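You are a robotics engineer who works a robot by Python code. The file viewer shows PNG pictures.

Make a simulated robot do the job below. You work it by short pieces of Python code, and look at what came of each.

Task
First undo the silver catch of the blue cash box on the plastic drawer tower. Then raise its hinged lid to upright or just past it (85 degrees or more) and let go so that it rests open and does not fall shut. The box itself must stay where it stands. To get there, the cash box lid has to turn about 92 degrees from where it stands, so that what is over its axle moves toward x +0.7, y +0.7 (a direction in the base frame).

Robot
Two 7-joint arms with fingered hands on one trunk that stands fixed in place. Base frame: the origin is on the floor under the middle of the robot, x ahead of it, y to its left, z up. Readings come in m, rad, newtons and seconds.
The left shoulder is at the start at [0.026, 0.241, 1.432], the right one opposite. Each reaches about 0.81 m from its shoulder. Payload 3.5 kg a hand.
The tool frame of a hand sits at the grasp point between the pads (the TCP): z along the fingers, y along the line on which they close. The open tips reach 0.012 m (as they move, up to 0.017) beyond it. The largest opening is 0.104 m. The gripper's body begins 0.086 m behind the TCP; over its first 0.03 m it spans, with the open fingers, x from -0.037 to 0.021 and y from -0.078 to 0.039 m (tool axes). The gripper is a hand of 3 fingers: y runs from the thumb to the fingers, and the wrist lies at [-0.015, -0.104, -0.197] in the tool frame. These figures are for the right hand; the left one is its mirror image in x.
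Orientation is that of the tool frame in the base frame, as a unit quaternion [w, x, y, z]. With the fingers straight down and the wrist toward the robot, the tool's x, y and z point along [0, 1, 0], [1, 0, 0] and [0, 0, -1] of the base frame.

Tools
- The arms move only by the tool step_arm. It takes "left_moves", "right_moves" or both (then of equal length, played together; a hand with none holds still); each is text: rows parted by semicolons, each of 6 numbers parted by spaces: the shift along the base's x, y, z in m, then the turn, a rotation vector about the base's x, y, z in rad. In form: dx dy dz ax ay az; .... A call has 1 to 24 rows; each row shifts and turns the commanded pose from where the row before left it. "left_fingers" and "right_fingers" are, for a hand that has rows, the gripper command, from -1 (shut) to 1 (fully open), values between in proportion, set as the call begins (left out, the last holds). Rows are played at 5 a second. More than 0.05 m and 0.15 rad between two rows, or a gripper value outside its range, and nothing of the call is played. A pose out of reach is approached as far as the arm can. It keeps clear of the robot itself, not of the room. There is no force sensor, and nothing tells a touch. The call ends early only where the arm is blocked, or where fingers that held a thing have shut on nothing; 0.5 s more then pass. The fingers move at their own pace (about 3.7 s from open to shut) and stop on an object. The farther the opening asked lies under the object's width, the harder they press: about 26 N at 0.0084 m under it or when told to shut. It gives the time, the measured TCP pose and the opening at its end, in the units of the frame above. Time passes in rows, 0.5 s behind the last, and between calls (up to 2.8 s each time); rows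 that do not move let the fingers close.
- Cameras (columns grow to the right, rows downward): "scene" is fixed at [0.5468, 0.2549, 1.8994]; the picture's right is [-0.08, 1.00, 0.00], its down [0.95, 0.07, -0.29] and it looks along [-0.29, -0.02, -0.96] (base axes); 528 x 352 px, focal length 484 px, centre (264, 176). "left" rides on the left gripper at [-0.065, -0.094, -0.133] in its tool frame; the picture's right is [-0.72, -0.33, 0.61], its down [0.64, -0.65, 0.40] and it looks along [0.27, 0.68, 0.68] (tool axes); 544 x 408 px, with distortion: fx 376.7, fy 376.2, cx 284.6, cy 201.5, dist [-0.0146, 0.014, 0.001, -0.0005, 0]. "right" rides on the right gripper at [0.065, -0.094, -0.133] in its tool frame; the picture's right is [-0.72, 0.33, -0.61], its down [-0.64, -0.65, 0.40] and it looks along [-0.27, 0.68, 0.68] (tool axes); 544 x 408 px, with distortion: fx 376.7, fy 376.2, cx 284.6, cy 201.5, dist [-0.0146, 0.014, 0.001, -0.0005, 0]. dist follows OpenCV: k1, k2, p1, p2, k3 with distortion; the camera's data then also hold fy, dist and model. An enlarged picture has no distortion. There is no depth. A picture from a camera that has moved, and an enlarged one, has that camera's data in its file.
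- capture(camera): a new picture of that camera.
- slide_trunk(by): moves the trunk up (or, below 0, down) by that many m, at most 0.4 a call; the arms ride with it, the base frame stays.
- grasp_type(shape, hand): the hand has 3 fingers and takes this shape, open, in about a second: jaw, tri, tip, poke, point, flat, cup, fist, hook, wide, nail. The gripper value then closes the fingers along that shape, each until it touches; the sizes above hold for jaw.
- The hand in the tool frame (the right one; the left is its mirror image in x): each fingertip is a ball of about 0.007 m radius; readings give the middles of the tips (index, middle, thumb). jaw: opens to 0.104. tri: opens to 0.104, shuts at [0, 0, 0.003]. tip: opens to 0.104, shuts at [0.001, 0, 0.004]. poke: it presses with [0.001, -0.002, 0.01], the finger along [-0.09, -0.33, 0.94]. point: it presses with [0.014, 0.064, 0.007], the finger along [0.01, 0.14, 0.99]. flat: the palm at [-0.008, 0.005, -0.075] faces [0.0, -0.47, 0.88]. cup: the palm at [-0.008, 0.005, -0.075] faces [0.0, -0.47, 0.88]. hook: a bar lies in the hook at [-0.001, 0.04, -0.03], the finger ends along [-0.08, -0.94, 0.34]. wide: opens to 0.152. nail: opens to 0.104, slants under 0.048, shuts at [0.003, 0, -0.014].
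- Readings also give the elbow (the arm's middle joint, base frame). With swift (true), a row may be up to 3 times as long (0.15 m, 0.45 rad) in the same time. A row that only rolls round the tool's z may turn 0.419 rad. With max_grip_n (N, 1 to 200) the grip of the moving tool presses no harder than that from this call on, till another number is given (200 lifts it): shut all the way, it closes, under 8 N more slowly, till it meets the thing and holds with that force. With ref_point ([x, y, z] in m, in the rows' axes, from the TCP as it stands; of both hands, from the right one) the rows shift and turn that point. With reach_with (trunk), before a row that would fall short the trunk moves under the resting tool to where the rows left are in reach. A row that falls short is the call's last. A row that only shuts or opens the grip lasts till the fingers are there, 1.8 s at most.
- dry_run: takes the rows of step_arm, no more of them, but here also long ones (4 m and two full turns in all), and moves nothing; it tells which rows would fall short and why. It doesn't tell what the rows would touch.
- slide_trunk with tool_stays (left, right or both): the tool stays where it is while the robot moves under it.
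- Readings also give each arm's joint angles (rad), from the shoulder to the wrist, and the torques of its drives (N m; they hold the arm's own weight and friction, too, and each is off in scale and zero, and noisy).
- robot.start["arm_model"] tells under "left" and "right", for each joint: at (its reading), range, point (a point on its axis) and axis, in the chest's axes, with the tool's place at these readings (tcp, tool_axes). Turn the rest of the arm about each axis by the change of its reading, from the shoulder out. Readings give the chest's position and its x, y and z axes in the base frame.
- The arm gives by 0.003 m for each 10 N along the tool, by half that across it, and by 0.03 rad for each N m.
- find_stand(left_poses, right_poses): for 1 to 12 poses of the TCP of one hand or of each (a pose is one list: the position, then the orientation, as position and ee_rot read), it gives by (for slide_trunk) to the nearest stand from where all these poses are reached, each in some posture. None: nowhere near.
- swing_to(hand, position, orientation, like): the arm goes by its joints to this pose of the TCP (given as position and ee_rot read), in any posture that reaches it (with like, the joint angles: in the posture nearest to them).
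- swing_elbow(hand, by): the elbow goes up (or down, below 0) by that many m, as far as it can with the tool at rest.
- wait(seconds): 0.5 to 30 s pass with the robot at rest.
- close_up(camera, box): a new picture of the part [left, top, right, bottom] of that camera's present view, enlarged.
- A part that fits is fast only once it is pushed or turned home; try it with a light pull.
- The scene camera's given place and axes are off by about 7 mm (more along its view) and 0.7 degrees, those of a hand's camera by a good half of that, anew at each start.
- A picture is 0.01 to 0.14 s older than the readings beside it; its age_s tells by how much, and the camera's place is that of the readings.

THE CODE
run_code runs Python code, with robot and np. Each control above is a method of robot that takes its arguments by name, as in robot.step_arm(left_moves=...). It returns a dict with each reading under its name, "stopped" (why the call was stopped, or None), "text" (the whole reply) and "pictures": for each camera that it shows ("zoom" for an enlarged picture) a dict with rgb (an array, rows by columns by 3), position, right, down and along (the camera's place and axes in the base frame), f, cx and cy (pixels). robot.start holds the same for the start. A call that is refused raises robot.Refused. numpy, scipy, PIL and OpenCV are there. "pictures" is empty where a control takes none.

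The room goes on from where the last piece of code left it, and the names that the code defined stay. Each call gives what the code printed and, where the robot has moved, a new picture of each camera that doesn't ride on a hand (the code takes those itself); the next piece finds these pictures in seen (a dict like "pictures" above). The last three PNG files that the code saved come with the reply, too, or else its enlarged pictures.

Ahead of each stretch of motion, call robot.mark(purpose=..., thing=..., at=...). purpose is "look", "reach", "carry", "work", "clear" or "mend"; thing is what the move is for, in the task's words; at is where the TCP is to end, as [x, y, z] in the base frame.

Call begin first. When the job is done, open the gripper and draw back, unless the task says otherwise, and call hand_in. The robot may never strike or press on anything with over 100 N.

Request:
begin()

```text
The code runs in /workdir/runs/start0.
t: 0.0
left_position: [0.3087, 0.4518, 1.3081]
left_ee_rot: [0.0, 0.707, 0.707, 0.0]
left_gripper_width: 0.1037
left_shape: jaw
left_fingertips: [[-0.0055, 0.0573, 0.0027], [0.0107, 0.0589, 0.0043], [0.0, -0.0587, 0.0018]]
left_joint angles: [-0.209, 1.063, 0.922, 2.267, 1.312, -1.761, 0.271]
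left_joint torques: [3.43, 8.92, 4.24, 0.15, -0.18, 0.56, 0.12]
left_elbow: [0.014, 0.5166, 1.3042]
right_position: [0.4392, 0.0151, 1.3129]
right_ee_rot: [0.0, 0.707, 0.707, 0.0]
right_gripper_width: 0.1033
right_shape: jaw
right_fingertips: [[0.0061, 0.0578, 0.0028], [-0.0111, 0.0593, 0.0038], [0.0004, -0.0591, 0.0017]]
right_joint angles: [1.874, 0.223, -1.609, 1.829, -1.939, 1.548, -1.524]
right_joint torques: [13.42, 0.96, 6.24, -1.29, -0.56, 0.0, -0.02]
right_elbow: [0.3148, -0.2784, 1.5153]
trunk travel left (down, up): [-0.526, 0.228]
chest position: [0.0062, -0.0008, 1.4324]
chest axes: [[0.9999, 0.0002, -0.0165], [-0.0002, 1.0, 0.0], [0.0165, 0.0, 0.9999]]
at 0 s; pictures: scene
```

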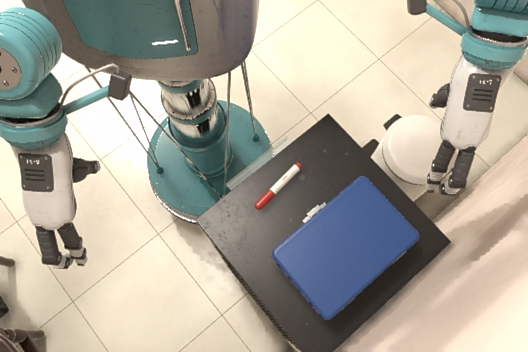

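```python
from PIL import Image
print(robot.start.keys())
for k,v in robot.start.items():
    if k not in('pictures','text'): print(k,v)
p=robot.start['pictures']['scene']
print({k:v for k,v in p.items() if k!='rgb'})
z1=robot.close_up(camera='scene',box=[250,160,450,330])
z2=robot.close_up(camera='scene',box=[285,185,345,235])
for n,z in (('z1',z1),('z2',z2)):
    q=z['pictures']['zoom']; print({k:v for k,v in q.items() if k!='rgb'}, q['rgb'].shape)
    Image.fromarray(q['rgb']).save(n+'.png')
```

```text
dict_keys(['stopped', 'text', 't', 'left_position', 'left_ee_rot', 'left_gripper_width', 'left_shape', 'left_fingertips', 'left_joint angles', 'left_joint torques', 'left_elbow', 'right_position', 'right_ee_rot', 'right_gripper_width', 'right_shape', 'right_fingertips', 'right_joint angles', 'right_joint torques', 'right_elbow', 'trunk travel left (down, up)', 'chest position', 'chest axes', 'pictures', 'arm_model'])
stopped None
t 0.0
left_position [0.3087, 0.4518, 1.3081]
left_ee_rot [0.0, 0.707, 0.707, 0.0]
left_gripper_width 0.1037
left_shape jaw
left_fingertips [[-0.0055, 0.0573, 0.0027], [0.0107, 0.0589, 0.0043], [0.0, -0.0587, 0.0018]]
left_joint angles [-0.209, 1.063, 0.922, 2.267, 1.312, -1.761, 0.271]
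left_joint torques [3.43, 8.92, 4.24, 0.15, -0.18, 0.56, 0.12]
left_elbow [0.014, 0.5166, 1.3042]
right_position [0.4392, 0.0151, 1.3129]
right_ee_rot [0.0, 0.707, 0.707, 0.0]
right_gripper_width 0.1033
right_shape jaw
right_fingertips [[0.0061, 0.0578, 0.0028], [-0.0111, 0.0593, 0.0038], [0.0004, -0.0591, 0.0017]]
right_joint angles [1.874, 0.223, -1.609, 1.829, -1.939, 1.548, -1.524]
right_joint torques [13.42, 0.96, 6.24, -1.29, -0.56, 0.0, -0.02]
right_elbow [0.3148, -0.2784, 1.5153]
trunk travel left (down, up) [-0.526, 0.228]
chest position [0.0062, -0.0008, 1.4324]
chest axes [[0.9999, 0.0002, -0.0165], [-0.0002, 1.0, 0.0], [0.0165, 0.0, 0.9999]]
arm_model {'left': {'at': [-0.20961, 1.06273, 0.92101, 2.26666, 1.31266, -1.76086, 0.27088], 'range': [[-1.15192, 2.96706], [-0.40143, 2.56563], [-2.56563, 2.56563], [0.03491, 2.51327], [-2.86234, 2.86234], [-2.00713, 2.00713], [-3.00197, 3.00197]], 'point': [[0.02, 0.1735, 0.0], [0.02, 0.2405, 0.0], [0.0108, 0.3196, -0.043], [0.0106, 0.5152, -0.1276], [0.0781, 0.5181, -0.0628], [0.1974, 0.4684, 0.0755], [0.2312, 0.4684, 0.0322]], 'axis': [[0.0, -1.0, 0.0], [0.9781, 0.0, -0.2081], [0.1012, -0.8737, 0.4758], [0.6687, -0.2943, -0.6828], [-0.6302, 0.2629, -0.7306], [-0.2107, -0.9635, -0.1649], [-0.6148, -0.0005, 0.7887]], 'slides': [False, False, False, False, False, False, False], 'tcp': [0.3051, 0.4534, -0.12], 'tool_axes': [[-0.0004, 1.0, 0.0004], [0.9999, 0.0003, 0.0163], [0.0163, 0.0004, -0.9999]]}, 'right': {'at': [1.87379, 0.22253, -1.60919, 1.82876, -1.93958, 1.54846, -1.52437], 'range': [[-1.15192, 2.96706], [-0.40143, 2.56563], [-2.56563, 2.56563], [0.03491, 2.51327], [-2.86234, 2.86234], [-2.00713, 2.00713], [-3.00197, 3.00197]], 'point': [[0.02, -0.1735, 0.0], [0.02, -0.2405, 0.0], [0.1042, -0.2605, 0.0263], [0.3071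, -0.2791, 0.0886], [0.3326, -0.1891, 0.0928], [0.3283, 0.0, 0.0841], [0.3621, 0.0, 0.0407]], 'axis': [[0.0, -1.0, 0.0], [0.2984, 0.0, -0.9544], [0.9309, -0.2207, 0.291], [-0.2901, 0.0375, 0.9563], [-0.0228, 0.9987, -0.0461], [-0.7878, -0.0464, -0.6142], [0.6148, 0.0001, -0.7887]], 'slides': [False, False, False, False, False, False, False], 'tcp': [0.4359, 0.0151, -0.1114], 'tool_axes': [[-0.0001, 1.0, 0.0], [0.9999, 0.0001, 0.0164], [0.0164, 0.0, -0.9999]]}}
{'position': array([0.5468, 0.2549, 1.8994]), 'right': array([-0.0776,  0.997 ,  0.    ]), 'down': array([ 0.9539,  0.0742, -0.2909]), 'along': array([-0.29  , -0.0226, -0.9567]), 'f': 483.6, 'cx': 264.0, 'cy': 176.0, 'age_s': 0.093}
{'position': array([0.5468, 0.2549, 1.8994]), 'right': array([-0.0776,  0.997 ,  0.    ]), 'down': array([ 0.9539,  0.0742, -0.2909]), 'along': array([-0.29  , -0.0226, -0.9567]), 'f': 1001.2, 'cx': 85.9, 'cy': 33.1, 'age_s': 0.093} (352, 528, 3)
{'position': array([0.5468, 0.2549, 1.8994]), 'right': array([-0.0776,  0.997 ,  0.    ]), 'down': array([ 0.9539,  0.0742, -0.2909]), 'along': array([-0.29  , -0.0226, -0.9567]), 'f': 3404.2, 'cx': -95.0, 'cy': -63.4, 'age_s': 0.093} (352, 528, 3)
at 0 s; pictures: z1.png, z2.png
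```

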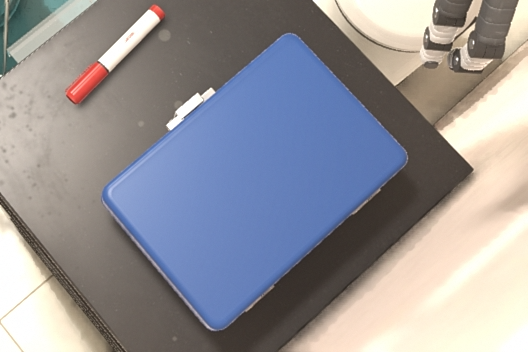

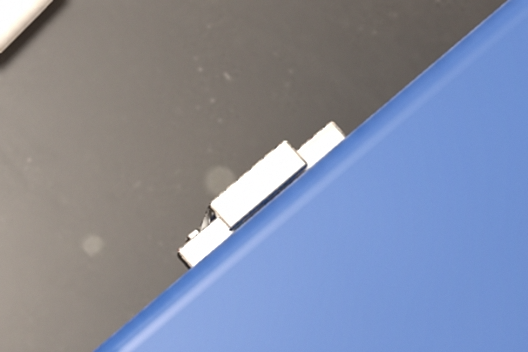

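```python
L0=robot.capture(camera='left');R0=robot.capture(camera='right')
for n,z,c in (('L0',L0,'left'),('R0',R0,'right')):
    q=z['pictures'][c]; print({k:v for k,v in q.items() if k!='rgb'}, q['rgb'].shape)
    Image.fromarray(q['rgb']).resize((1088,816),Image.LANCZOS).save(n+'.png')
Image.fromarray(p['rgb']).resize((1584,1056),Image.LANCZOS).save('S0.png')
```

```text
{'position': array([0.2143, 0.3888, 1.4385]), 'right': array([-0.3251, -0.7187, -0.6146]), 'down': array([-0.6538,  0.6404, -0.4031]), 'along': array([ 0.6833,  0.2709, -0.6781]), 'f': 376.7, 'cx': 284.6, 'cy': 201.5, 'fy': 376.2, 'dist': array([-0.0146,  0.014 ,  0.001 , -0.0005,  0.    ]), 'model': 'radial', 'age_s': 0.034} (408, 544, 3)
{'position': array([0.3461, 0.0791, 1.4473]), 'right': array([ 0.3249, -0.7195,  0.6138]), 'down': array([-0.653 , -0.6401, -0.4048]), 'along': array([ 0.6842, -0.2693, -0.6778]), 'f': 376.7, 'cx': 284.6, 'cy': 201.5, 'fy': 376.2, 'dist': array([-0.0146,  0.014 ,  0.001 , -0.0005,  0.    ]), 'model': 'radial', 'age_s': 0.028} (408, 544, 3)
at 0 s; pictures: L0.png, R0.png, S0.png
```

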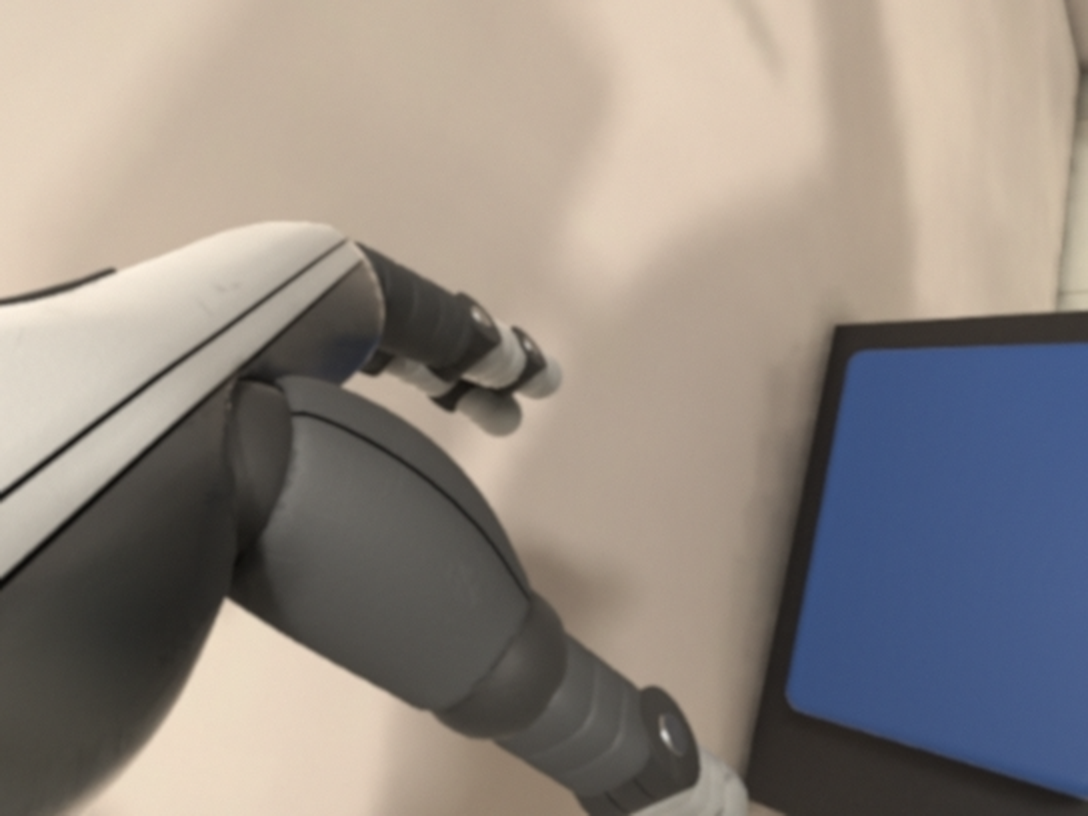

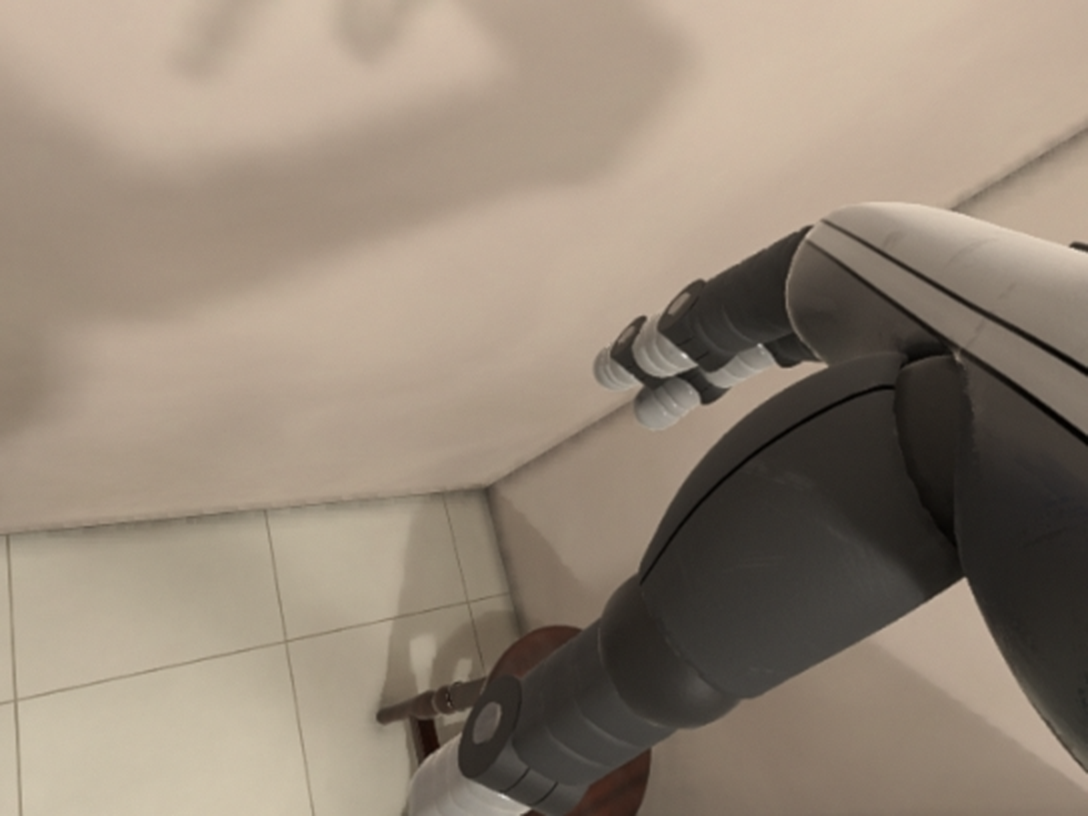

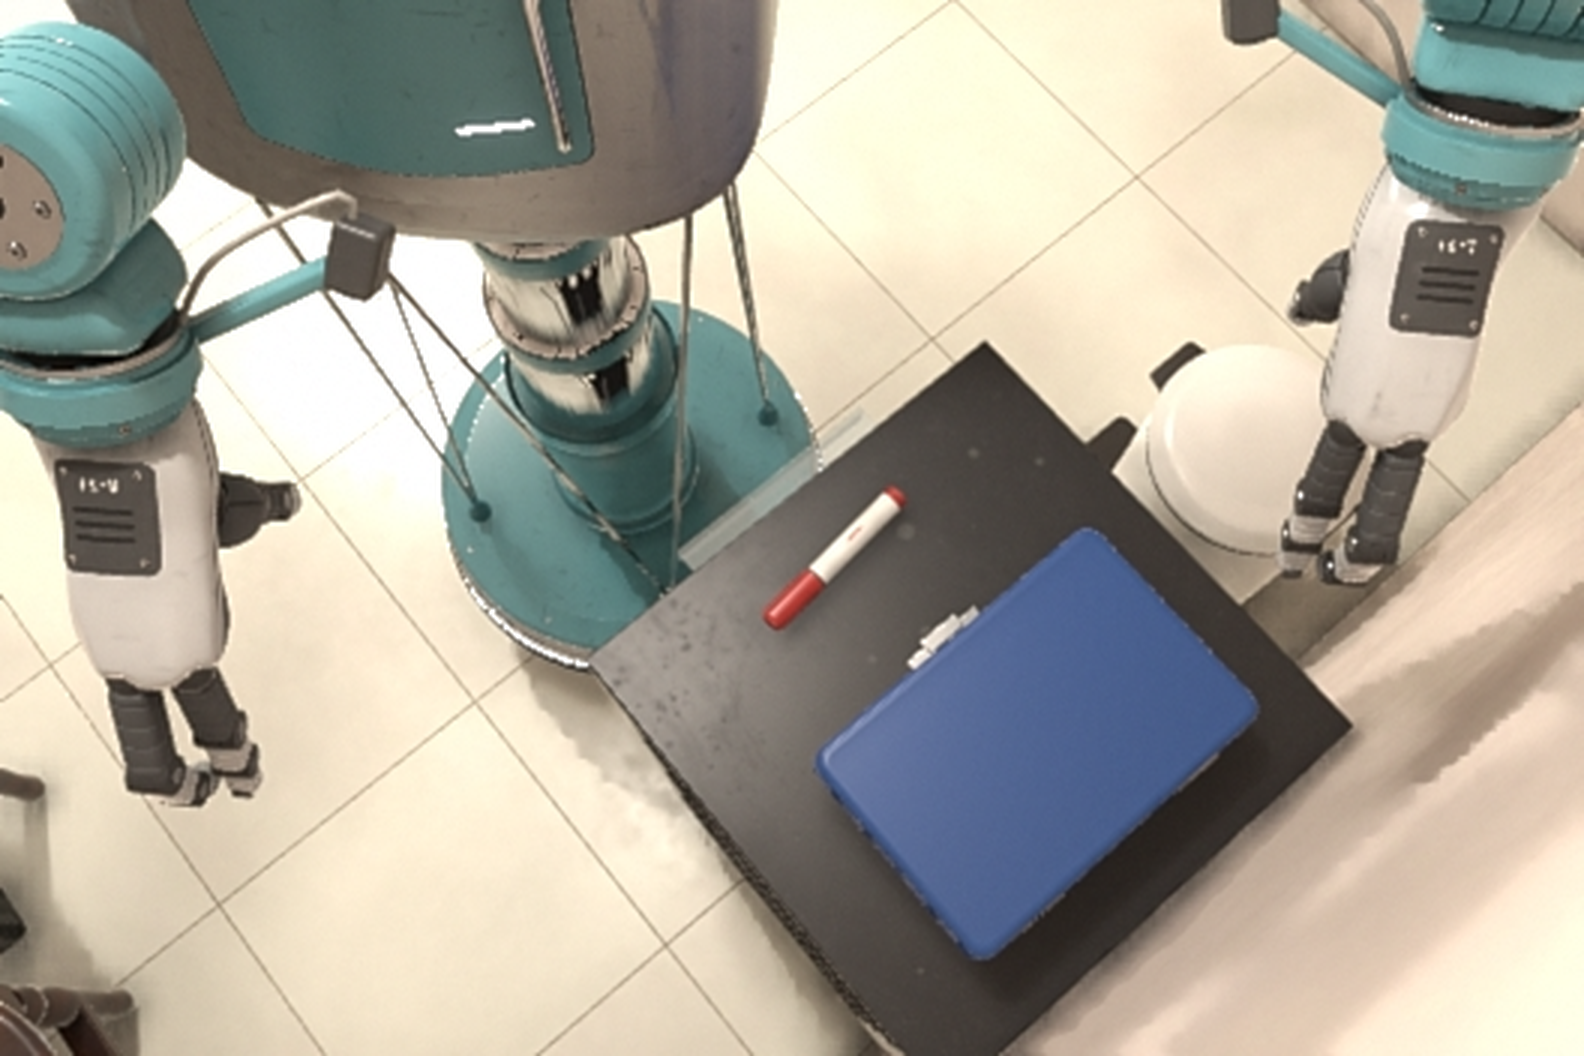

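```python
import cv2
from scipy.spatial.transform import Rotation as Rot
np.set_printoptions(precision=4,suppress=True)
def ray(c,u,v):
    if 'dist' in c:
        K=np.array([[c['f'],0,c['cx']],[0,c.get('fy',c['f']),c['cy']],[0,0,1]])
        x,y=cv2.undistortPoints(np.array([[[u,v]]],float),K,np.array(c['dist'],float))[0,0]
    else:
        x=(u-c['cx'])/c['f'];y=(v-c['cy'])/c['f']
    d=c['along']+x*c['right']+y*c['down']
    return np.array(c['position']),d/np.linalg.norm(d)
def proj(c,P):
    d=np.array(P)-c['position']
    x,y=d@c['right']/(d@c['along']),d@c['down']/(d@c['along'])
    if 'dist' in c:
        k1,k2,p1,p2,k3=c['dist'];r2=x*x+y*y
        s=1+k1*r2+k2*r2*r2+k3*r2**3
        x,y=x*s+2*p1*x*y+p2*(r2+2*x*x),y*s+p1*(r2+2*y*y)+2*p2*x*y
    return np.array([c['cx']+c['f']*x,c['cy']+c.get('fy',c['f'])*y])
def tri(*obs):
    A=np.zeros((3,3));b=np.zeros(3);rs=[]
    for c,u,v in obs:
        o,d=ray(c,u,v);M=np.eye(3)-np.outer(d,d);A+=M;b+=M@o;rs.append((o,M))
    P=np.linalg.solve(A,b)
    return P,[round(float(np.linalg.norm(M@(P-o))),4) for o,M in rs]
def onz(c,u,v,z):
    o,d=ray(c,u,v);return o+d*(z-o[2])/d[2]
S0=p;l0=L0['pictures']['left']
sc={'A':(1088,525),'B':(1262,712),'C':(982,965),'D':(812,765),'T1':(1352,727),'T2':(986,341),'T3':(591,660)}
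lc={'a':(852,352),'b':(787,708),'t':(835,326),'t2':(745,800)}
for a,(u,v) in lc.items():
    for b,(s,t) in sc.items():
        P,e=tri((l0,u/2,v/2),(S0,s/3,t/3))
        if e[0]<0.015: print(a,b,P,e)
zl=robot.close_up(camera='left',box=[340,140,544,408])
Image.fromarray(zl['pictures']['zoom']['rgb']).save('zl.png')
```

```text
a A [0.3397 0.3783 1.2551] [0.0016, 0.0016]
a C [0.5349 0.3682 0.9727] [0.0023, 0.0023]
b B [0.3646 0.5422 0.9658] [0.0037, 0.0037]
t A [0.3429 0.3768 1.2648] [0.0021, 0.0021]
t C [0.5356 0.3651 1.0072] [0.0011, 0.0011]
t2 T1 [0.3547 0.6303 0.8828] [0.0043, 0.0043]
at 0 s; pictures: zl.png
```

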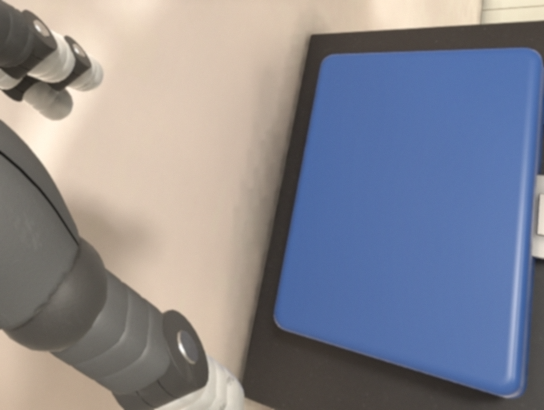

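```python
ZL=zl['pictures']['zoom'];Z1=z1['pictures']['zoom'];Z2=z2['pictures']['zoom']
def lidlines(c,show=None):
    im=c['rgb'].astype(int)
    m=((im[...,2]-im[...,0])>35).astype(np.uint8)
    n,lab,st,_=cv2.connectedComponentsWithStats(m)
    k=1+np.argmax(st[1:,4]);m=(lab==k).astype(np.uint8)
    cs,_=cv2.findContours(m,cv2.RETR_EXTERNAL,cv2.CHAIN_APPROX_NONE)
    return cs[0][:,0,:].astype(float)
for z in (0.955,0.96,0.965,0.97,0.975,0.98):
    for nm,c in(('scene',Z1),('left',ZL)):
        pts=np.array([onz(c,u,v,z)[:2] for u,v in lidlines(c)],np.float32)
        r=cv2.minAreaRect(pts*1000)
        print(z,nm,np.round(r[0],1),np.round(r[1],1),round(r[2],1))
for n in('T1','T2','T3'): print(n,onz(S0,sc[n][0]/3,sc[n][1]/3,0.885))
print('marker',onz(S0,772/3,620/3,0.893),onz(S0,898/3,492/3,0.893))
for uv in[(179,251),(334,122),(211,206),(287,141),(307,164),(231,229)]: print(uv,onz(Z2,*uv,0.95))
```

```text
0.955 scene [387.4 402.6] [167.9 251.1] 44.6
0.955 left [398.4 394. ] [172.5 251.9] 44.8
0.96 scene [388.3 401.8] [167.  249.8] 44.6
0.96 left [396.5 393.9] [170.7 249.2] 44.8
0.965 scene [389.1 401. ] [166.2 248.5] 44.6
0.965 left [394.6 393.9] [168.9 246.6] 44.8
0.97 scene [390.  400.2] [165.3 247.2] 44.6
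0.97 left [392.7 393.8] [167.2 244. ] 44.8
0.975 scene [390.8 399.4] [164.4 245.8] 44.6
0.975 left [390.8 393.8] [165.4 241.4] 44.8
0.98 scene [391.6 398.6] [163.5 244.5] 44.6
0.98 left [388.9 393.7] [163.6 238.8] 44.8
T1 [0.3543 0.634  0.885 ]
T2 [0.0796 0.3665 0.885 ]
T3 [0.3482 0.096  0.885 ]
marker [0.311  0.2222 0.893 ] [0.2083 0.3062 0.893 ]
(179, 251) [0.3459 0.3172 0.95  ]
(334, 122) [0.3049 0.3594 0.95  ]
(211, 206) [0.3322 0.3255 0.95  ]
(287, 141) [0.3115 0.3462 0.95  ]
(307, 164) [0.3178 0.3523 0.95  ]
(231, 229) [0.3384 0.3315 0.95  ]
at 0 s; pictures: none, as the robot has not moved
```

```python
z3=robot.close_up(camera='scene',box=[295,198,337,226])['pictures']['zoom']
Image.fromarray(z3['rgb']).resize((1056,704),Image.LANCZOS).save('z3.png')
yaw=np.radians(44.7)
U=np.array([np.cos(yaw),np.sin(yaw),0]);V=np.array([-np.sin(yaw),np.cos(yaw),0]);Zh=np.array([0,0,1.])
F=np.array([0.392,0.397,0])-0.0835*U
def q2R(q): return Rot.from_quat([q[1],q[2],q[3],q[0]])
def R2q(R):
    x,y,z,w=R.as_quat();return [float(w),float(x),float(y),float(z)]
R0=q2R([0,0.70711,0.70711,0])
def rows2s(rows): return '; '.join(' '.join('%.5f'%x for x in r) for r in rows)
PL=np.array(robot.start['left_position'])
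for yw in (0,20,45,70):
  for pit in (0,20,40):
    R=Rot.from_euler('z',yw,degrees=True)*Rot.from_euler('y',-pit,degrees=True)*R0
    P=F-0.05*U+Zh*1.03
    d=robot.dry_run(left_moves=rows2s([np.r_[P-PL,(R*R0.inv()).as_rotvec()]]))
    print(yw,pit,d['text'][:400])
```

```text
0 0 every row is in reach
left fingertips at the last pose, as now bent (base frame): [[0.355, 0.299, 1.026], [0.356, 0.316, 1.025], [0.238, 0.305, 1.027]]
0 20 left hand would fall short: row 1 (row 1: joint 4 at its end (1 is at the shoulder); short by 0.203 m and 0.209 rad; another posture of the arm reaches the last pose; with reach_with the robot looks for a place from which the rows are in reach)
left fingertips at the last pose, as now bent (base frame): [[0.353, 0.299, 1.046], [0.354, 0.316, 1.045], [0.243, 0.305, 1.007]]
0 40 left hand would fall short: row 1 (row 1: joint 4 at its end (1 is at the shoulder); short by 0.227 m and 0.506 rad; another posture of the arm reaches the last pose; with reach_with the robot looks for a place from which the rows are in reach)
left fingertips at the last pose, as now bent (base frame): [[0.344, 0.299, 1.064], [0.345, 0.316, 1.064], [0.253, 0.305, 0.989]]
20 0 left hand would fall short: row 1 (row 1: joint 4 at its end (1 is at the shoulder); short by 0.189 m and 0.209 rad; another posture of the arm reaches the last pose; with reach_with the robot looks for a place from which the rows are in reach)
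left fingertips at the last pose, as now bent (base frame): [[0.354, 0.319, 1.026], [0.349, 0.335, 1.025], [0.242, 0.284, 1.027]]
20 20 left hand would fall short: row 1 (row 1: joint 4 at its end (1 is at the shoulder); short by 0.23 m and 0.367 rad; another posture of the arm reaches the last pose; with reach_with the robot looks for a place from which the rows are in reach)
left fingertips at the last pose, as now bent (base frame): [[0.352, 0.318, 1.046], [0.347, 0.334, 1.045], [0.246, 0.286, 1.007]]
20 40 left hand would fall short: row 1 (row 1: joint 4 at its end (1 is at the shoulder); short by 0.248 m and 0.611 rad; another posture of the arm reaches the last pose; with reach_with the robot looks for a place from which the rows are in reach)
left fingertips at the last pose, as now bent (base frame): [[0.343, 0.315, 1.064], [0.338, 0.331, 1.064], [0.256, 0.29, 0.989]]
45 0 left hand would fall short: row 1 (row 1: joint 4 at its end (1 is at the shoulder); short by 0.215 m and 0.541 rad; another posture of the arm reaches the last pose; with reach_with the robot looks for a place from which the rows are in reach)
left fingertips at the last pose, as now bent (base frame): [[0.343, 0.341, 1.026], [0.331, 0.354, 1.025], [0.256, 0.263, 1.027]]
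45 20 left hand would fall short: row 1 (row 1: joint 4 at its end (1 is at the shoulder); short by 0.246 m and 0.663 rad; another posture of the arm reaches the last pose; with reach_with the robot looks for a place from which the rows are in reach)
left fingertips at the last pose, as now bent (base frame): [[0.341, 0.34, 1.046], [0.33, 0.353, 1.045], [0.259, 0.266, 1.007]]
45 40 left hand would fall short: row 1 (row 1: joint 4 at its end (1 is at the shoulder); short by 0.26 m and 0.873 rad; another posture of the arm reaches the last pose; with reach_with the robot looks for a place from which the rows are in reach)
left fingertips at the last pose, as now bent (base frame): [[0.334, 0.333, 1.064], [0.323, 0.346, 1.064], [0.266, 0.274, 0.989]]
70 0 left hand would fall short: row 1 (row 1: joint 4 at its end (1 is at the shoulder); short by 0.233 m and 0.908 rad; another posture of the arm reaches the last pose; with reach_with the robot looks for a place from which the rows are in reach)
left fingertips at the last pose, as now bent (base frame): [[0.323, 0.357, 1.026], [0.307, 0.364, 1.025], [0.277, 0.249, 1.027]]
70 20 left hand would fall short: row 1 (row 1: joint 4 at its end (1 is at the shoulder); short by 0.255 m and 1.012 rad; another posture of the arm reaches the last pose; with reach_with the robot looks for a place from which the rows are in reach)
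left fingertips at the last pose, as now bent (base frame): [[0.322, 0.355, 1.046], [0.306, 0.362, 1.045], [0.279, 0.253, 1.007]]
70 40 left hand would fall short: row 1 (row 1: joint 4 at its end (1 is at the shoulder); short by 0.267 m and 1.169 rad; another posture of the arm reaches the last pose; with reach_with the robot looks for a place from which the rows are in reach)
left fingertips at the last pose, as now bent (base frame): [[0.319, 0.346, 1.064], [0.303, 0.353, 1.064], [0.282, 0.263, 0.989]]
at 0 s; pictures: scene, z3.png
```

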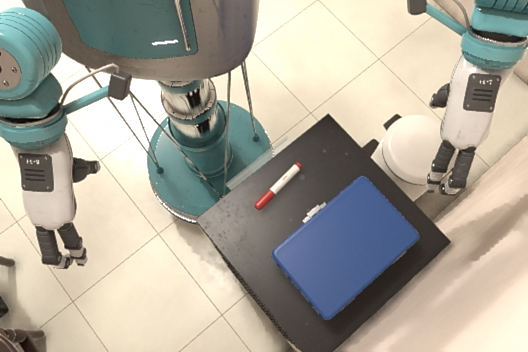

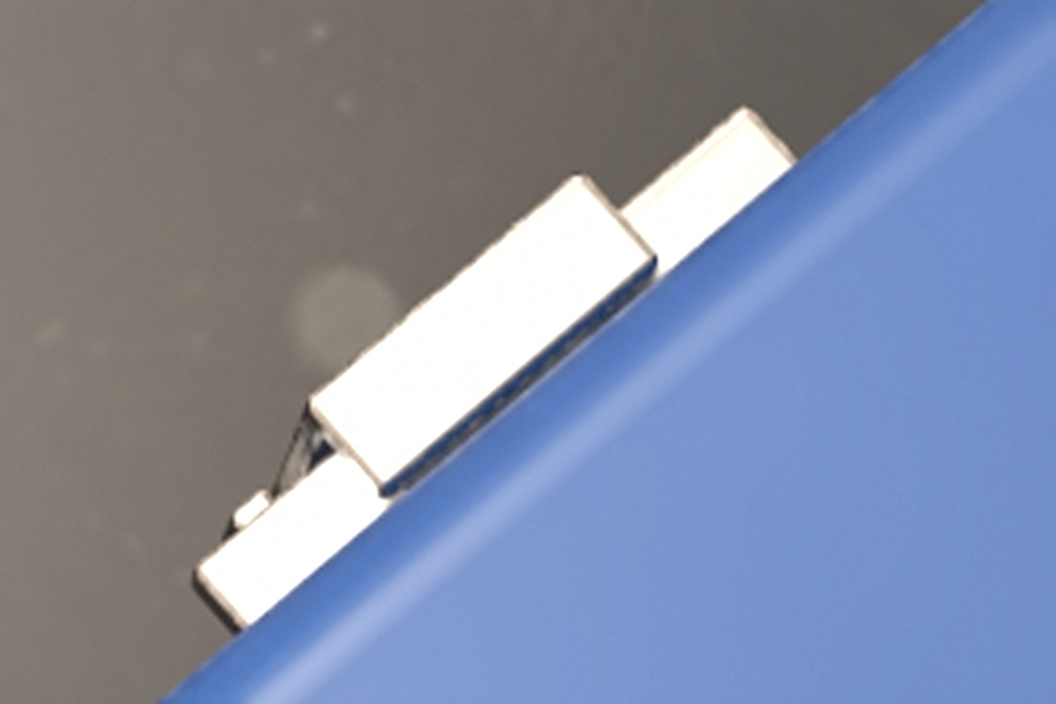

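```python
def Rpinch(tilt,yw=0):
    # tool x=U, y=-V, z=down ; tilt>0: fingers point toward +U
    R=Rot.from_matrix(np.c_[U,-V,-Zh])
    return Rot.from_euler('z',yw,degrees=True)*Rot.from_rotvec(-V*np.radians(tilt))*R
print(Rpinch(30).as_matrix())
for tl in (0,20,30,45,60):
    R=Rpinch(tl)
    P=F-0.012*U+Zh*0.955
    Pa=P-0.07*R.apply([0,0,1])
    d=robot.dry_run(left_moves=rows2s([np.r_[Pa-PL,(R*R0.inv()).as_rotvec()],np.r_[P-Pa,0,0,0],np.r_[-0.035*U-0.03*Zh,0,0,0]]))
    print(tl,Pa,d['text'][:400])
print(d.keys())
```

```text
[[ 0.6156  0.7034  0.3554]
 [ 0.6092 -0.7108  0.3517]
 [ 0.5     0.     -0.866 ]]
0 [0.3241 0.3298 1.025 ] every row is in reach
left fingertips at the last pose, as now bent (base frame): [[0.336, 0.261, 0.921], [0.349, 0.273, 0.92], [0.258, 0.349, 0.922]]
20 [0.3071 0.313  1.0208] every row is in reach
left fingertips at the last pose, as now bent (base frame): [[0.337, 0.262, 0.919], [0.349, 0.273, 0.924], [0.258, 0.349, 0.922]]
30 [0.2992 0.3052 1.0156] every row is in reach
left fingertips at the last pose, as now bent (base frame): [[0.338, 0.263, 0.918], [0.349, 0.273, 0.926], [0.259, 0.349, 0.922]]
45 [0.2889 0.295  1.0045] left hand would fall short: row 1, 2, 3 (row 1: joint 4 at its end (1 is at the shoulder); short by 0.254 m and 0.803 rad; another posture of the arm reaches the last pose; with reach_with the robot looks for a place from which the rows are in reach)
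left fingertips at the last pose, as now bent (base frame): [[0.339, 0.264, 0.918], [0.349, 0.272, 0.929], [0.259, 0.35, 0.922]]
60 [0.281  0.2872 0.99  ] left hand would fall short: row 1, 2, 3 (row 1: joint 4 at its end (1 is at the shoulder); short by 0.289 m and 1.03 rad; another posture of the arm reaches the last pose; with reach_with the robot looks for a place from which the rows are in reach)
left fingertips at the last pose, as now bent (base frame): [[0.34, 0.265, 0.917], [0.347, 0.271, 0.931], [0.259, 0.35, 0.923]]
dict_keys(['stopped', 'text', 'left hand would fall short', 'left fingertips at the last pose, as now bent (base frame)', 'pictures'])
at 0 s; pictures: scene
```

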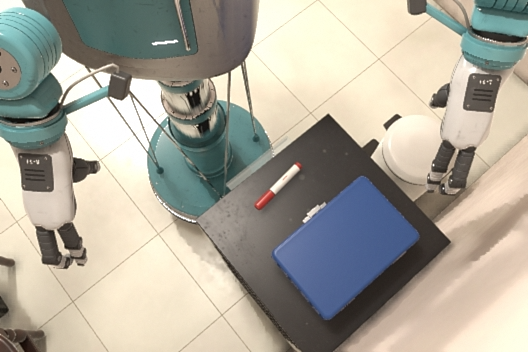

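```python
cmd={'left':[np.array(robot.start['left_position']),R0],'right':[np.array(robot.start['right_position']),R0]}
def path_rows(hand,poses,start=None):
    P,R=start if start else cmd[hand];rows=[]
    for Pn,Rn in poses:
        rows.append(np.r_[Pn-P,(Rn*R.inv()).as_rotvec()]);P,R=Pn,Rn
    return np.array(rows)
def ease(n):
    t=np.arange(1,n+1)/n
    return 0.5*t+0.5*(3*t*t-2*t**3)
def line(P0,Ra,P1,Rb,n,rp=1.0):
    rv=(Rb*Ra.inv()).as_rotvec()
    return [(P0+s*(P1-P0),Rot.from_rotvec(rv*s**rp)*Ra) for s in ease(n)]
def loc(P): 
    P=np.array(P);return np.array([(P-F)@U,(P-F)@V,P[2]])
def glo(a,b,c): return F+a*U+b*V+c*Zh
def report(r,hand='left'):
    global last
    last=r
    P=np.array(r[hand+'_position']);R=q2R(r[hand+'_ee_rot'])
    print('t',r['t'],'stopped',r['stopped'],'P',P,'loc',loc(P),'err',loc(P)-loc(cmd[hand][0]),'roterr',(R*cmd[hand][1].inv()).as_rotvec(),'w',r[hand+'_gripper_width'])
    print(' q',r[hand+'_joint angles'],'tau',r[hand+'_joint torques'],'elbow',r[hand+'_elbow'],'chest',r['chest position'])
    print(' tips tool',r[hand+'_fingertips'],'loc',[loc(P+R.apply(t)) for t in r[hand+'_fingertips']])
def play(hand,poses,fingers=None,dry=False,**kw):
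    rows=path_rows(hand,poses)
    print('max step',np.linalg.norm(rows[:,:3],axis=1).max().round(4),np.linalg.norm(rows[:,3:],axis=1).max().round(4),len(rows))
    a={hand+'_moves':rows2s(rows)}
    if dry:
        d=robot.dry_run(**a);print(d['text']);return d
    if fingers is not None:a[hand+'_fingers']=fingers
    r=robot.step_arm(**a,**kw)
    cmd[hand]=[poses[-1][0].copy(),poses[-1][1]]
    report(r,hand);return r
def save(c,n,s=2):
    h,w=c['rgb'].shape[:2];Image.fromarray(c['rgb']).resize((w*s,h*s),Image.LANCZOS).save(n+'.png')
def zoom_at(cam,c,P,half):
    u,v=proj(c,P);h,w=c['rgb'].shape[:2];hv=half*h/w
    u=np.clip(u,half,w-half);v=np.clip(v,hv,h-hv)
    return robot.close_up(camera=cam,box=[float(u-half),float(v-hv),float(u+half),float(v+hv)])['pictures']['zoom']
Ra=Rpinch(30);Pa=glo(-0.05,0,1.015)
poses=line(*cmd['left'],Pa,Ra,12,rp=1.3)
d=play('left',poses,dry=True)
if 'every row' in d['text']:
    robot.mark(purpose='reach',thing='silver catch of the cash box',at=[float(x) for x in Pa])
    r=play('left',poses)
    l1=robot.capture(camera='left')['pictures']['left'];save(l1,'l1')
    l1z=zoom_at('left',l1,glo(-0.008,0,0.94),70);save(l1z,'l1z')
```

```text
max step 0.0341 0.1077 12
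every row is in reach
left fingertips at the last pose, as now bent (base frame): [[0.335, 0.261, 1.008], [0.347, 0.271, 1.016], [0.256, 0.347, 1.012]]
max step 0.0341 0.1077 12
t 2.8 stopped None P [0.2977 0.3044 1.0136] loc [-0.0487  0.0005  1.0136] err [ 0.0013  0.0005 -0.0014] roterr [ 0.0042 -0.0019  0.0002] w 0.1039
 q [-0.627, 0.571, 0.021, 2.313, 0.298, -0.794, -0.546] tau [-0.05, 2.77, 2.99, 4.36, -0.14, 0.71, 0.14] elbow [-0.1018, 0.4022, 1.2121] chest [0.0063, -0.0008, 1.4324]
 tips tool [[-0.0055, 0.0573, 0.0027], [0.0107, 0.0589, 0.0043], [0.0, -0.0587, 0.0018]] loc [array([-0.052 , -0.0568,  1.0084]), array([-0.0372, -0.0584,  1.0152]), array([-0.0478,  0.0592,  1.0121])]
at 3 s; pictures: scene, l1.png, l1z.png
```

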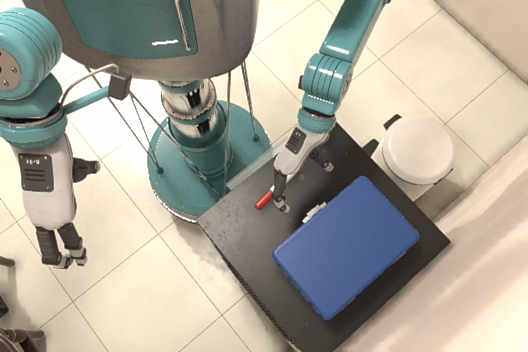

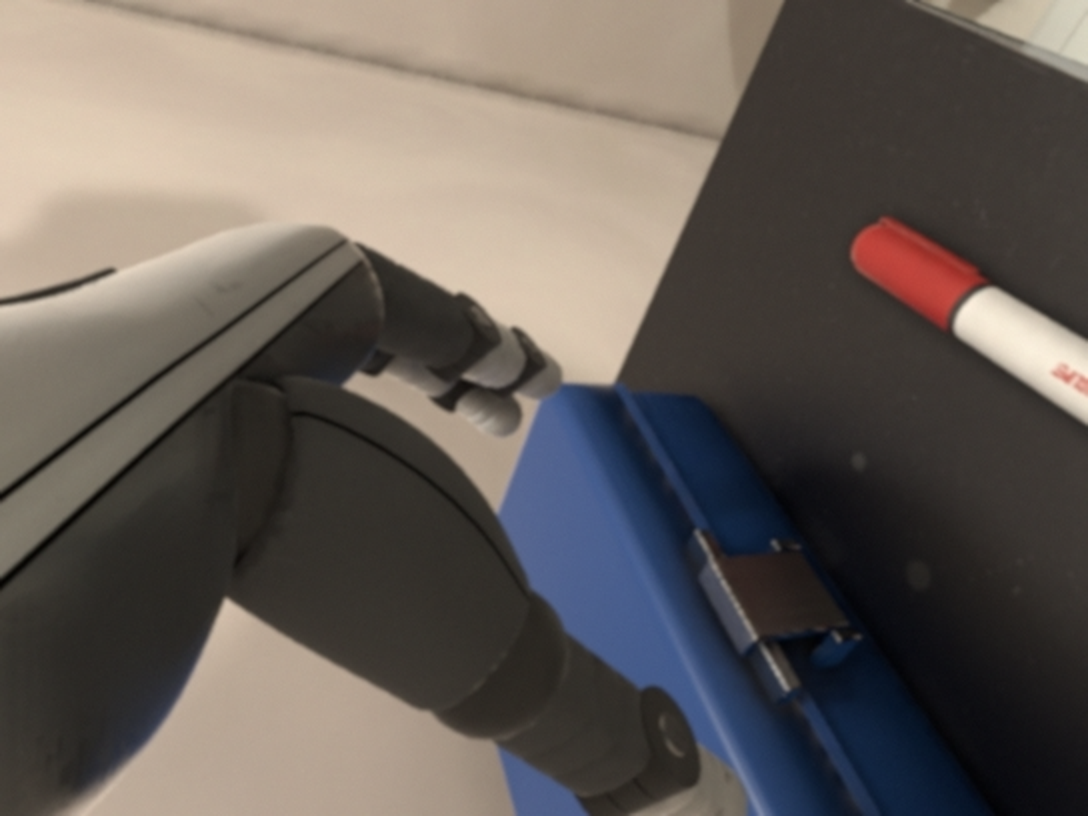

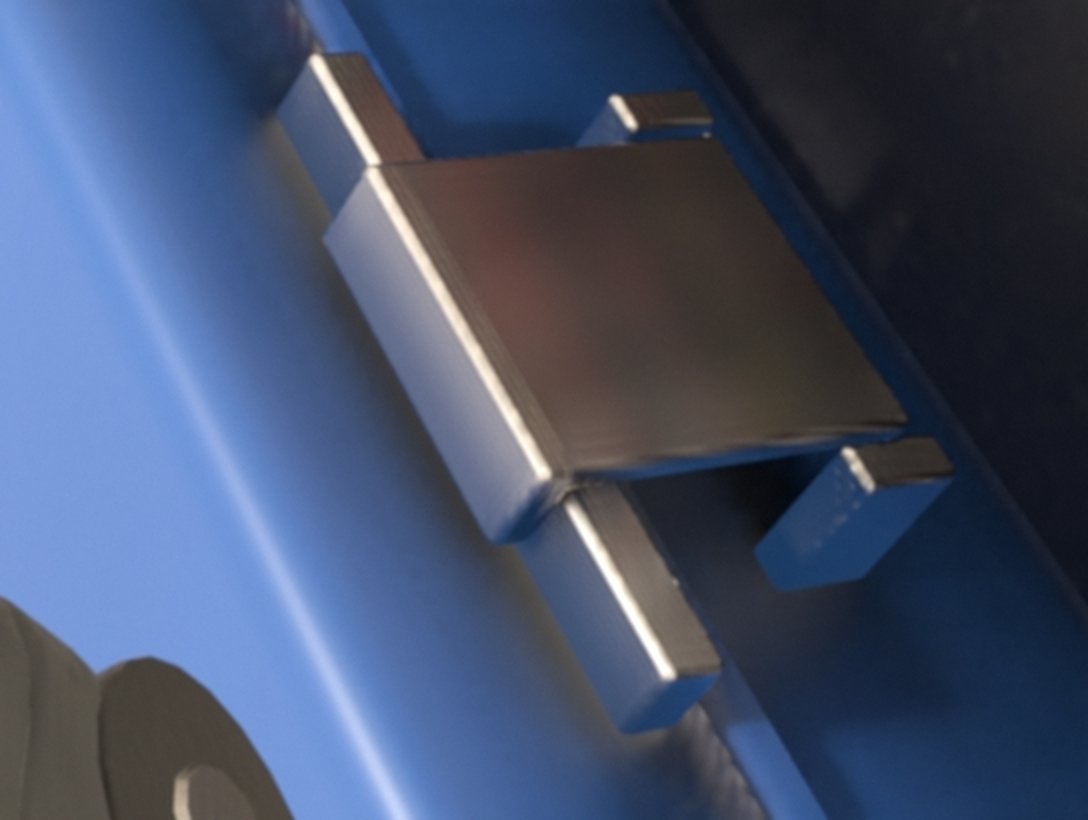

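```python
pairs={'hookF-':((372,168),(308,402)),'hookF+':((547,478),(580,174)),'hookB-':((323,238),(382,487)),'hookB+':((495,543),(657,256)),'lipF-':((315,56),(194,570)),'lipF+':((670,680),(745,106)),'brk-':((613,97),(233,518))}
for n,(a,b) in pairs.items():
    P,e=tri((l1z,a[0]/2,a[1]/2),(z3,b[0]/2,b[1]/2));print(n,loc(P),e)
s1=robot.close_up(camera='scene',box=[255,150,354,216])['pictures']['zoom']
def tips(r,hand='left'):
    P=np.array(r[hand+'_position']);R=q2R(r[hand+'_ee_rot']);return [P+R.apply(t) for t in r[hand+'_fingertips']]
def overlay(c,n,balls=(),pts=(),lines=(),s=2):
    h,w=c['rgb'].shape[:2]
    im=np.array(Image.fromarray(c['rgb']).resize((w*s,h*s),Image.LANCZOS))
    f=lambda P:tuple(int(round(x)) for x in proj(c,P)*s)
    for P in balls:
        cv2.circle(im,f(P),int(0.007*c['f']*s/((P-c['position'])@c['along'])),(0,255,0),1,cv2.LINE_AA)
    for P in pts: cv2.circle(im,f(P),3,(255,0,0),-1)
    for a,b in lines: cv2.line(im,f(a),f(b),(255,255,0),1,cv2.LINE_AA)
    Image.fromarray(im).save(n+'.png')
r1=r
overlay(s1,'s1',tips(r))
l1f=zoom_at('left',l1,tips(r)[0],60);overlay(l1f,'l1f',tips(r))
overlay(l1,'l1o',tips(r))
```

```text
hookF- [-0.0133 -0.0134  0.9517] [0.0055, 0.0055]
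hookF+ [-0.0129  0.015   0.9517] [0.0059, 0.0059]
hookB- [-0.0042 -0.0135  0.9518] [0.0055, 0.0055]
hookB+ [-0.004   0.015   0.9514] [0.0061, 0.0061]
lipF- [-0.0094 -0.0282  0.9474] [0.0053, 0.0053]
lipF+ [-0.0088  0.0296  0.9473] [0.0061, 0.0061]
brk- [-0.0132 -0.0185  0.9237] [0.0056, 0.0056]
at 3 s; pictures: s1.png, l1f.png, l1o.png
```

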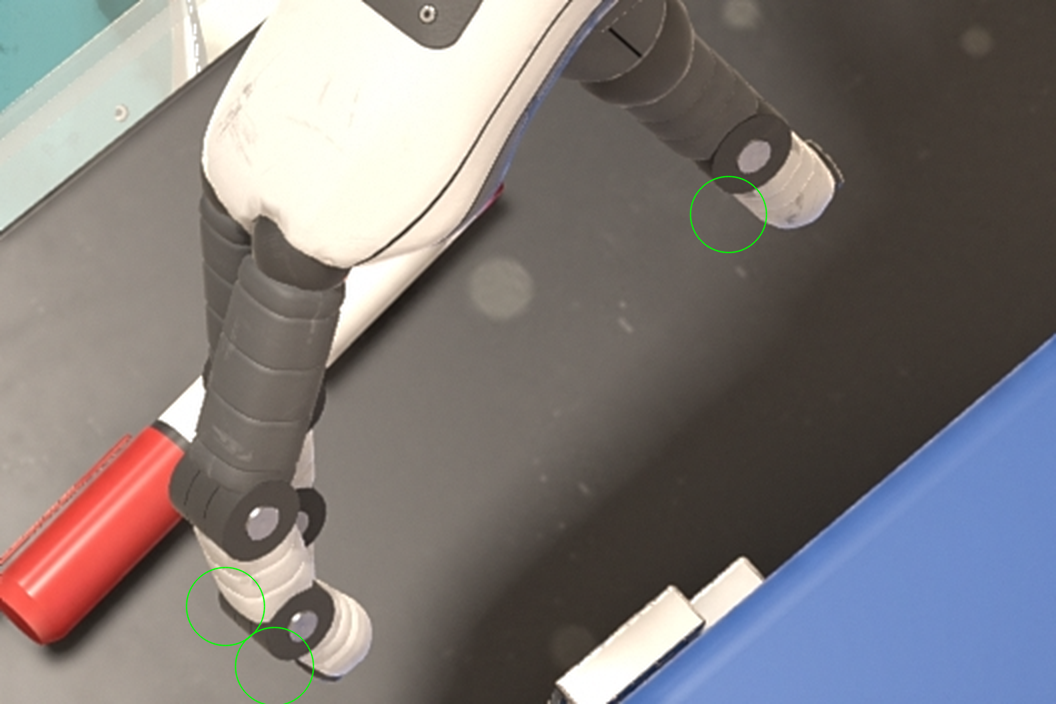

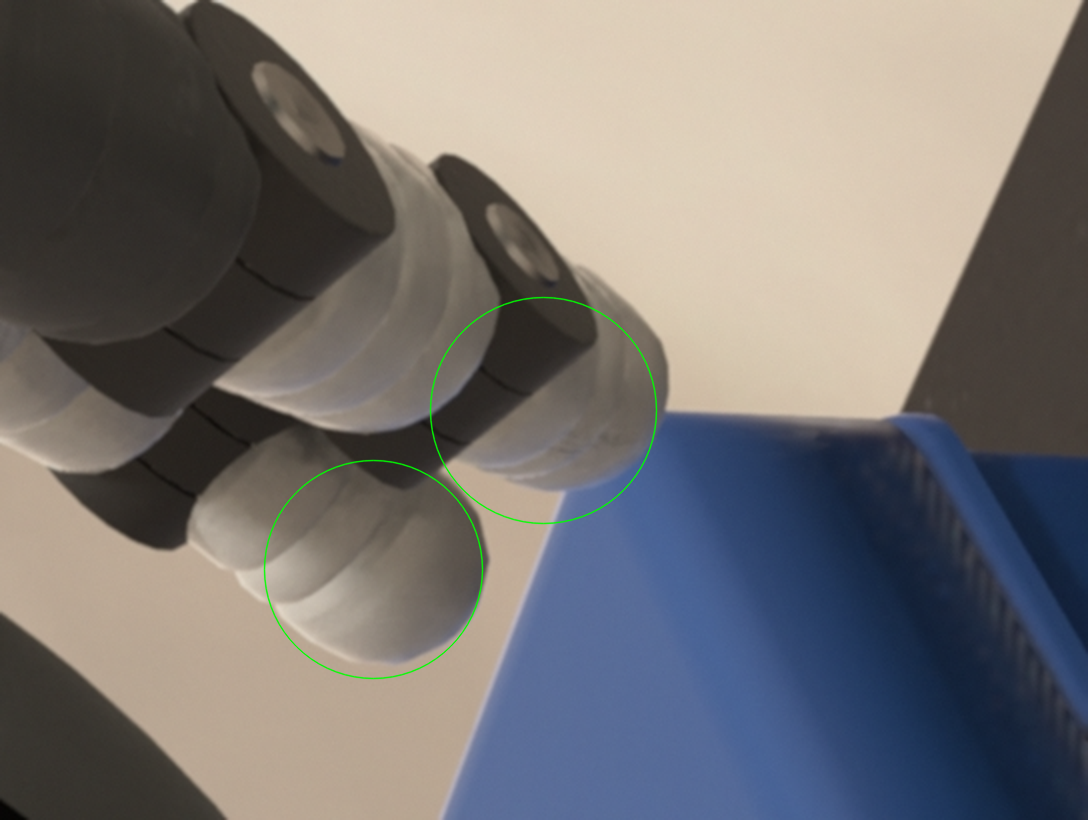

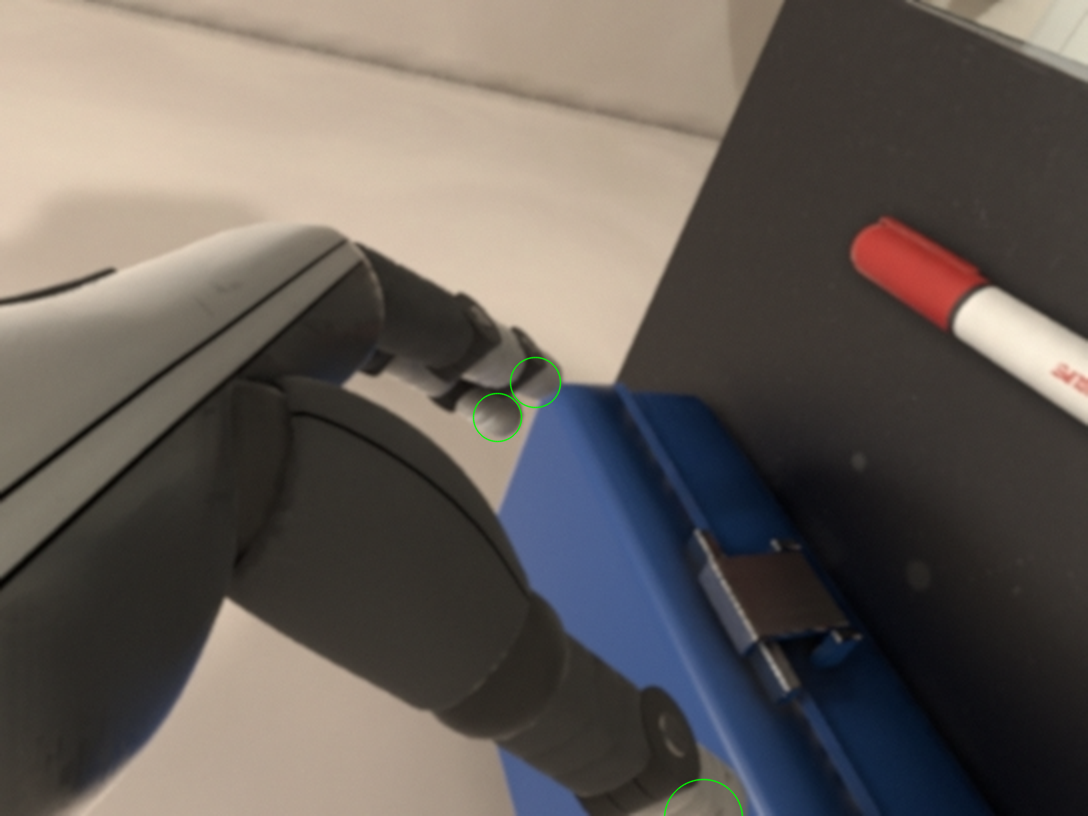

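```python
from scipy.optimize import least_squares
def corr(c,x):
    B=np.c_[c['right'],c['down'],c['along']]
    B2=B@Rot.from_rotvec(x[3:6]).as_matrix()
    d=dict(c);d['position']=c['position']+B@x[:3];d['right'],d['down'],d['along']=B2.T;return d
T=tips(r1)
known=[('s',s1,T[2],(793/2,190/2),0.0006),('s',s1,T[1],(333/2,641/2),0.0006),('l',l1f,T[1],(380/2,556/2),0.0004),('l',l1f,T[0],(560/2,385/2),0.0006)]
multi=[[('l',l1z,a[0]/2,a[1]/2),('s',z3,b[0]/2,b[1]/2)] for a,b in pairs.values()]
def rect(c,z):
    pts=np.array([loc(onz(c,u+.5,v+.5,z))[:2] for u,v in c['_cont']])
    m=pts.mean(0);q=pts-m
    fr=pts[(q[:,0]<-0.06)&(abs(q[:,1])<0.1)&(abs(q[:,1])>0.04)];bk=pts[(q[:,0]>0.06)&(abs(q[:,1])<0.1)]
    a=pts[(q[:,1]<-0.1)&(abs(q[:,0])<0.06)];b=pts[(q[:,1]>0.1)&(abs(q[:,0])<0.06)]
    return np.array([np.median(fr[:,0]),np.median(bk[:,0]),np.median(a[:,1]),np.median(b[:,1])])
Z1['_cont']=lidlines(Z1)[::6];ZL['_cont']=lidlines(ZL)[::6]
def res(x):
    X={'s':x[:6],'l':x[6:12]};o=[]
    o+=list(x[:3]/np.array([.005,.005,.008]))+list(x[3:6]/0.009)+list(x[6:9]/np.array([.0025,.0025,.004]))+list(x[9:12]/0.005)
    for k,c,P,uv,sg in known:
        cc=corr(c,X[k]);o+=list((proj(cc,P)-uv)/c['f']*np.linalg.norm(P-c['position'])/sg)
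    for m in multi:
        ob=[(corr(c,X[k]),u,v) for k,c,u,v in m];P,_=tri(*ob)
        for cc,u,v in ob:o+=list((proj(cc,P)-[u,v])/cc['f']*np.linalg.norm(P-cc['position'])/0.0003)
    return np.array(o)
sol=least_squares(res,np.zeros(12),x_scale=0.005);XS,XL=sol.x[:6],sol.x[6:];print(XS,XL,sol.fun)
cs=lambda c:corr(c,XS);cl=lambda c:corr(c,XL)
for n,(a,b) in pairs.items():
    P,e=tri((cl(l1z),a[0]/2,a[1]/2),(cs(z3),b[0]/2,b[1]/2));print(n,loc(P),e)
for z in(0.95,0.96,0.97,0.98):print(z,rect(cs(Z1),z),rect(cl(ZL),z))
```

```text
[-0.0041  0.0008  0.0055 -0.0049 -0.0069 -0.0091] [-0.0007  0.0011  0.0004  0.0015  0.0001 -0.0019] [-0.8293  0.1503  0.6928 -0.5481 -0.7612 -1.0143 -0.2667  0.4446  0.0971
  0.2918  0.0115 -0.3766 -0.3894 -0.0337 -0.7626 -0.1756  0.3552  0.0307
 -0.6266  1.1462 -0.0174 -0.3666  0.303   0.0131 -0.0281 -0.1533  0.0993
 -0.0106 -0.0162 -0.4935  0.4224  0.0032  0.0142  0.7537 -0.7014  0.0985
 -0.0118 -0.6101  0.5406  0.0397 -0.0113  0.2269 -0.2237  0.0339 -0.0306
 -0.0309 -0.02    0.0274]
hookF- [-0.0135 -0.0194  0.9493] [0.0001, 0.0001]
hookF+ [-0.0137  0.0093  0.9497] [0.0, 0.0]
hookB- [-0.0046 -0.0194  0.9496] [0.0001, 0.0001]
hookB+ [-0.0049  0.0094  0.9496] [0.0002, 0.0002]
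lipF- [-0.0095 -0.0343  0.9449] [0.0002, 0.0002]
lipF+ [-0.0099  0.024   0.9456] [0.0001, 0.0001]
brk- [-0.0134 -0.0247  0.9207] [0.0, 0.0]
0.95 [-0.0029  0.1639 -0.1266  0.1227] [ 0.001   0.1739 -0.1344  0.119 ]
0.96 [-0.0022  0.1631 -0.1275  0.1191] [-0.      0.1693 -0.1292  0.119 ]
0.97 [-0.0012  0.1623 -0.1284  0.1156] [-0.001   0.1648 -0.124   0.1191]
0.98 [-0.0002  0.1615 -0.1293  0.112 ] [-0.002   0.1603 -0.1188  0.1191]
at 3 s; pictures: none, as the robot has not moved
```

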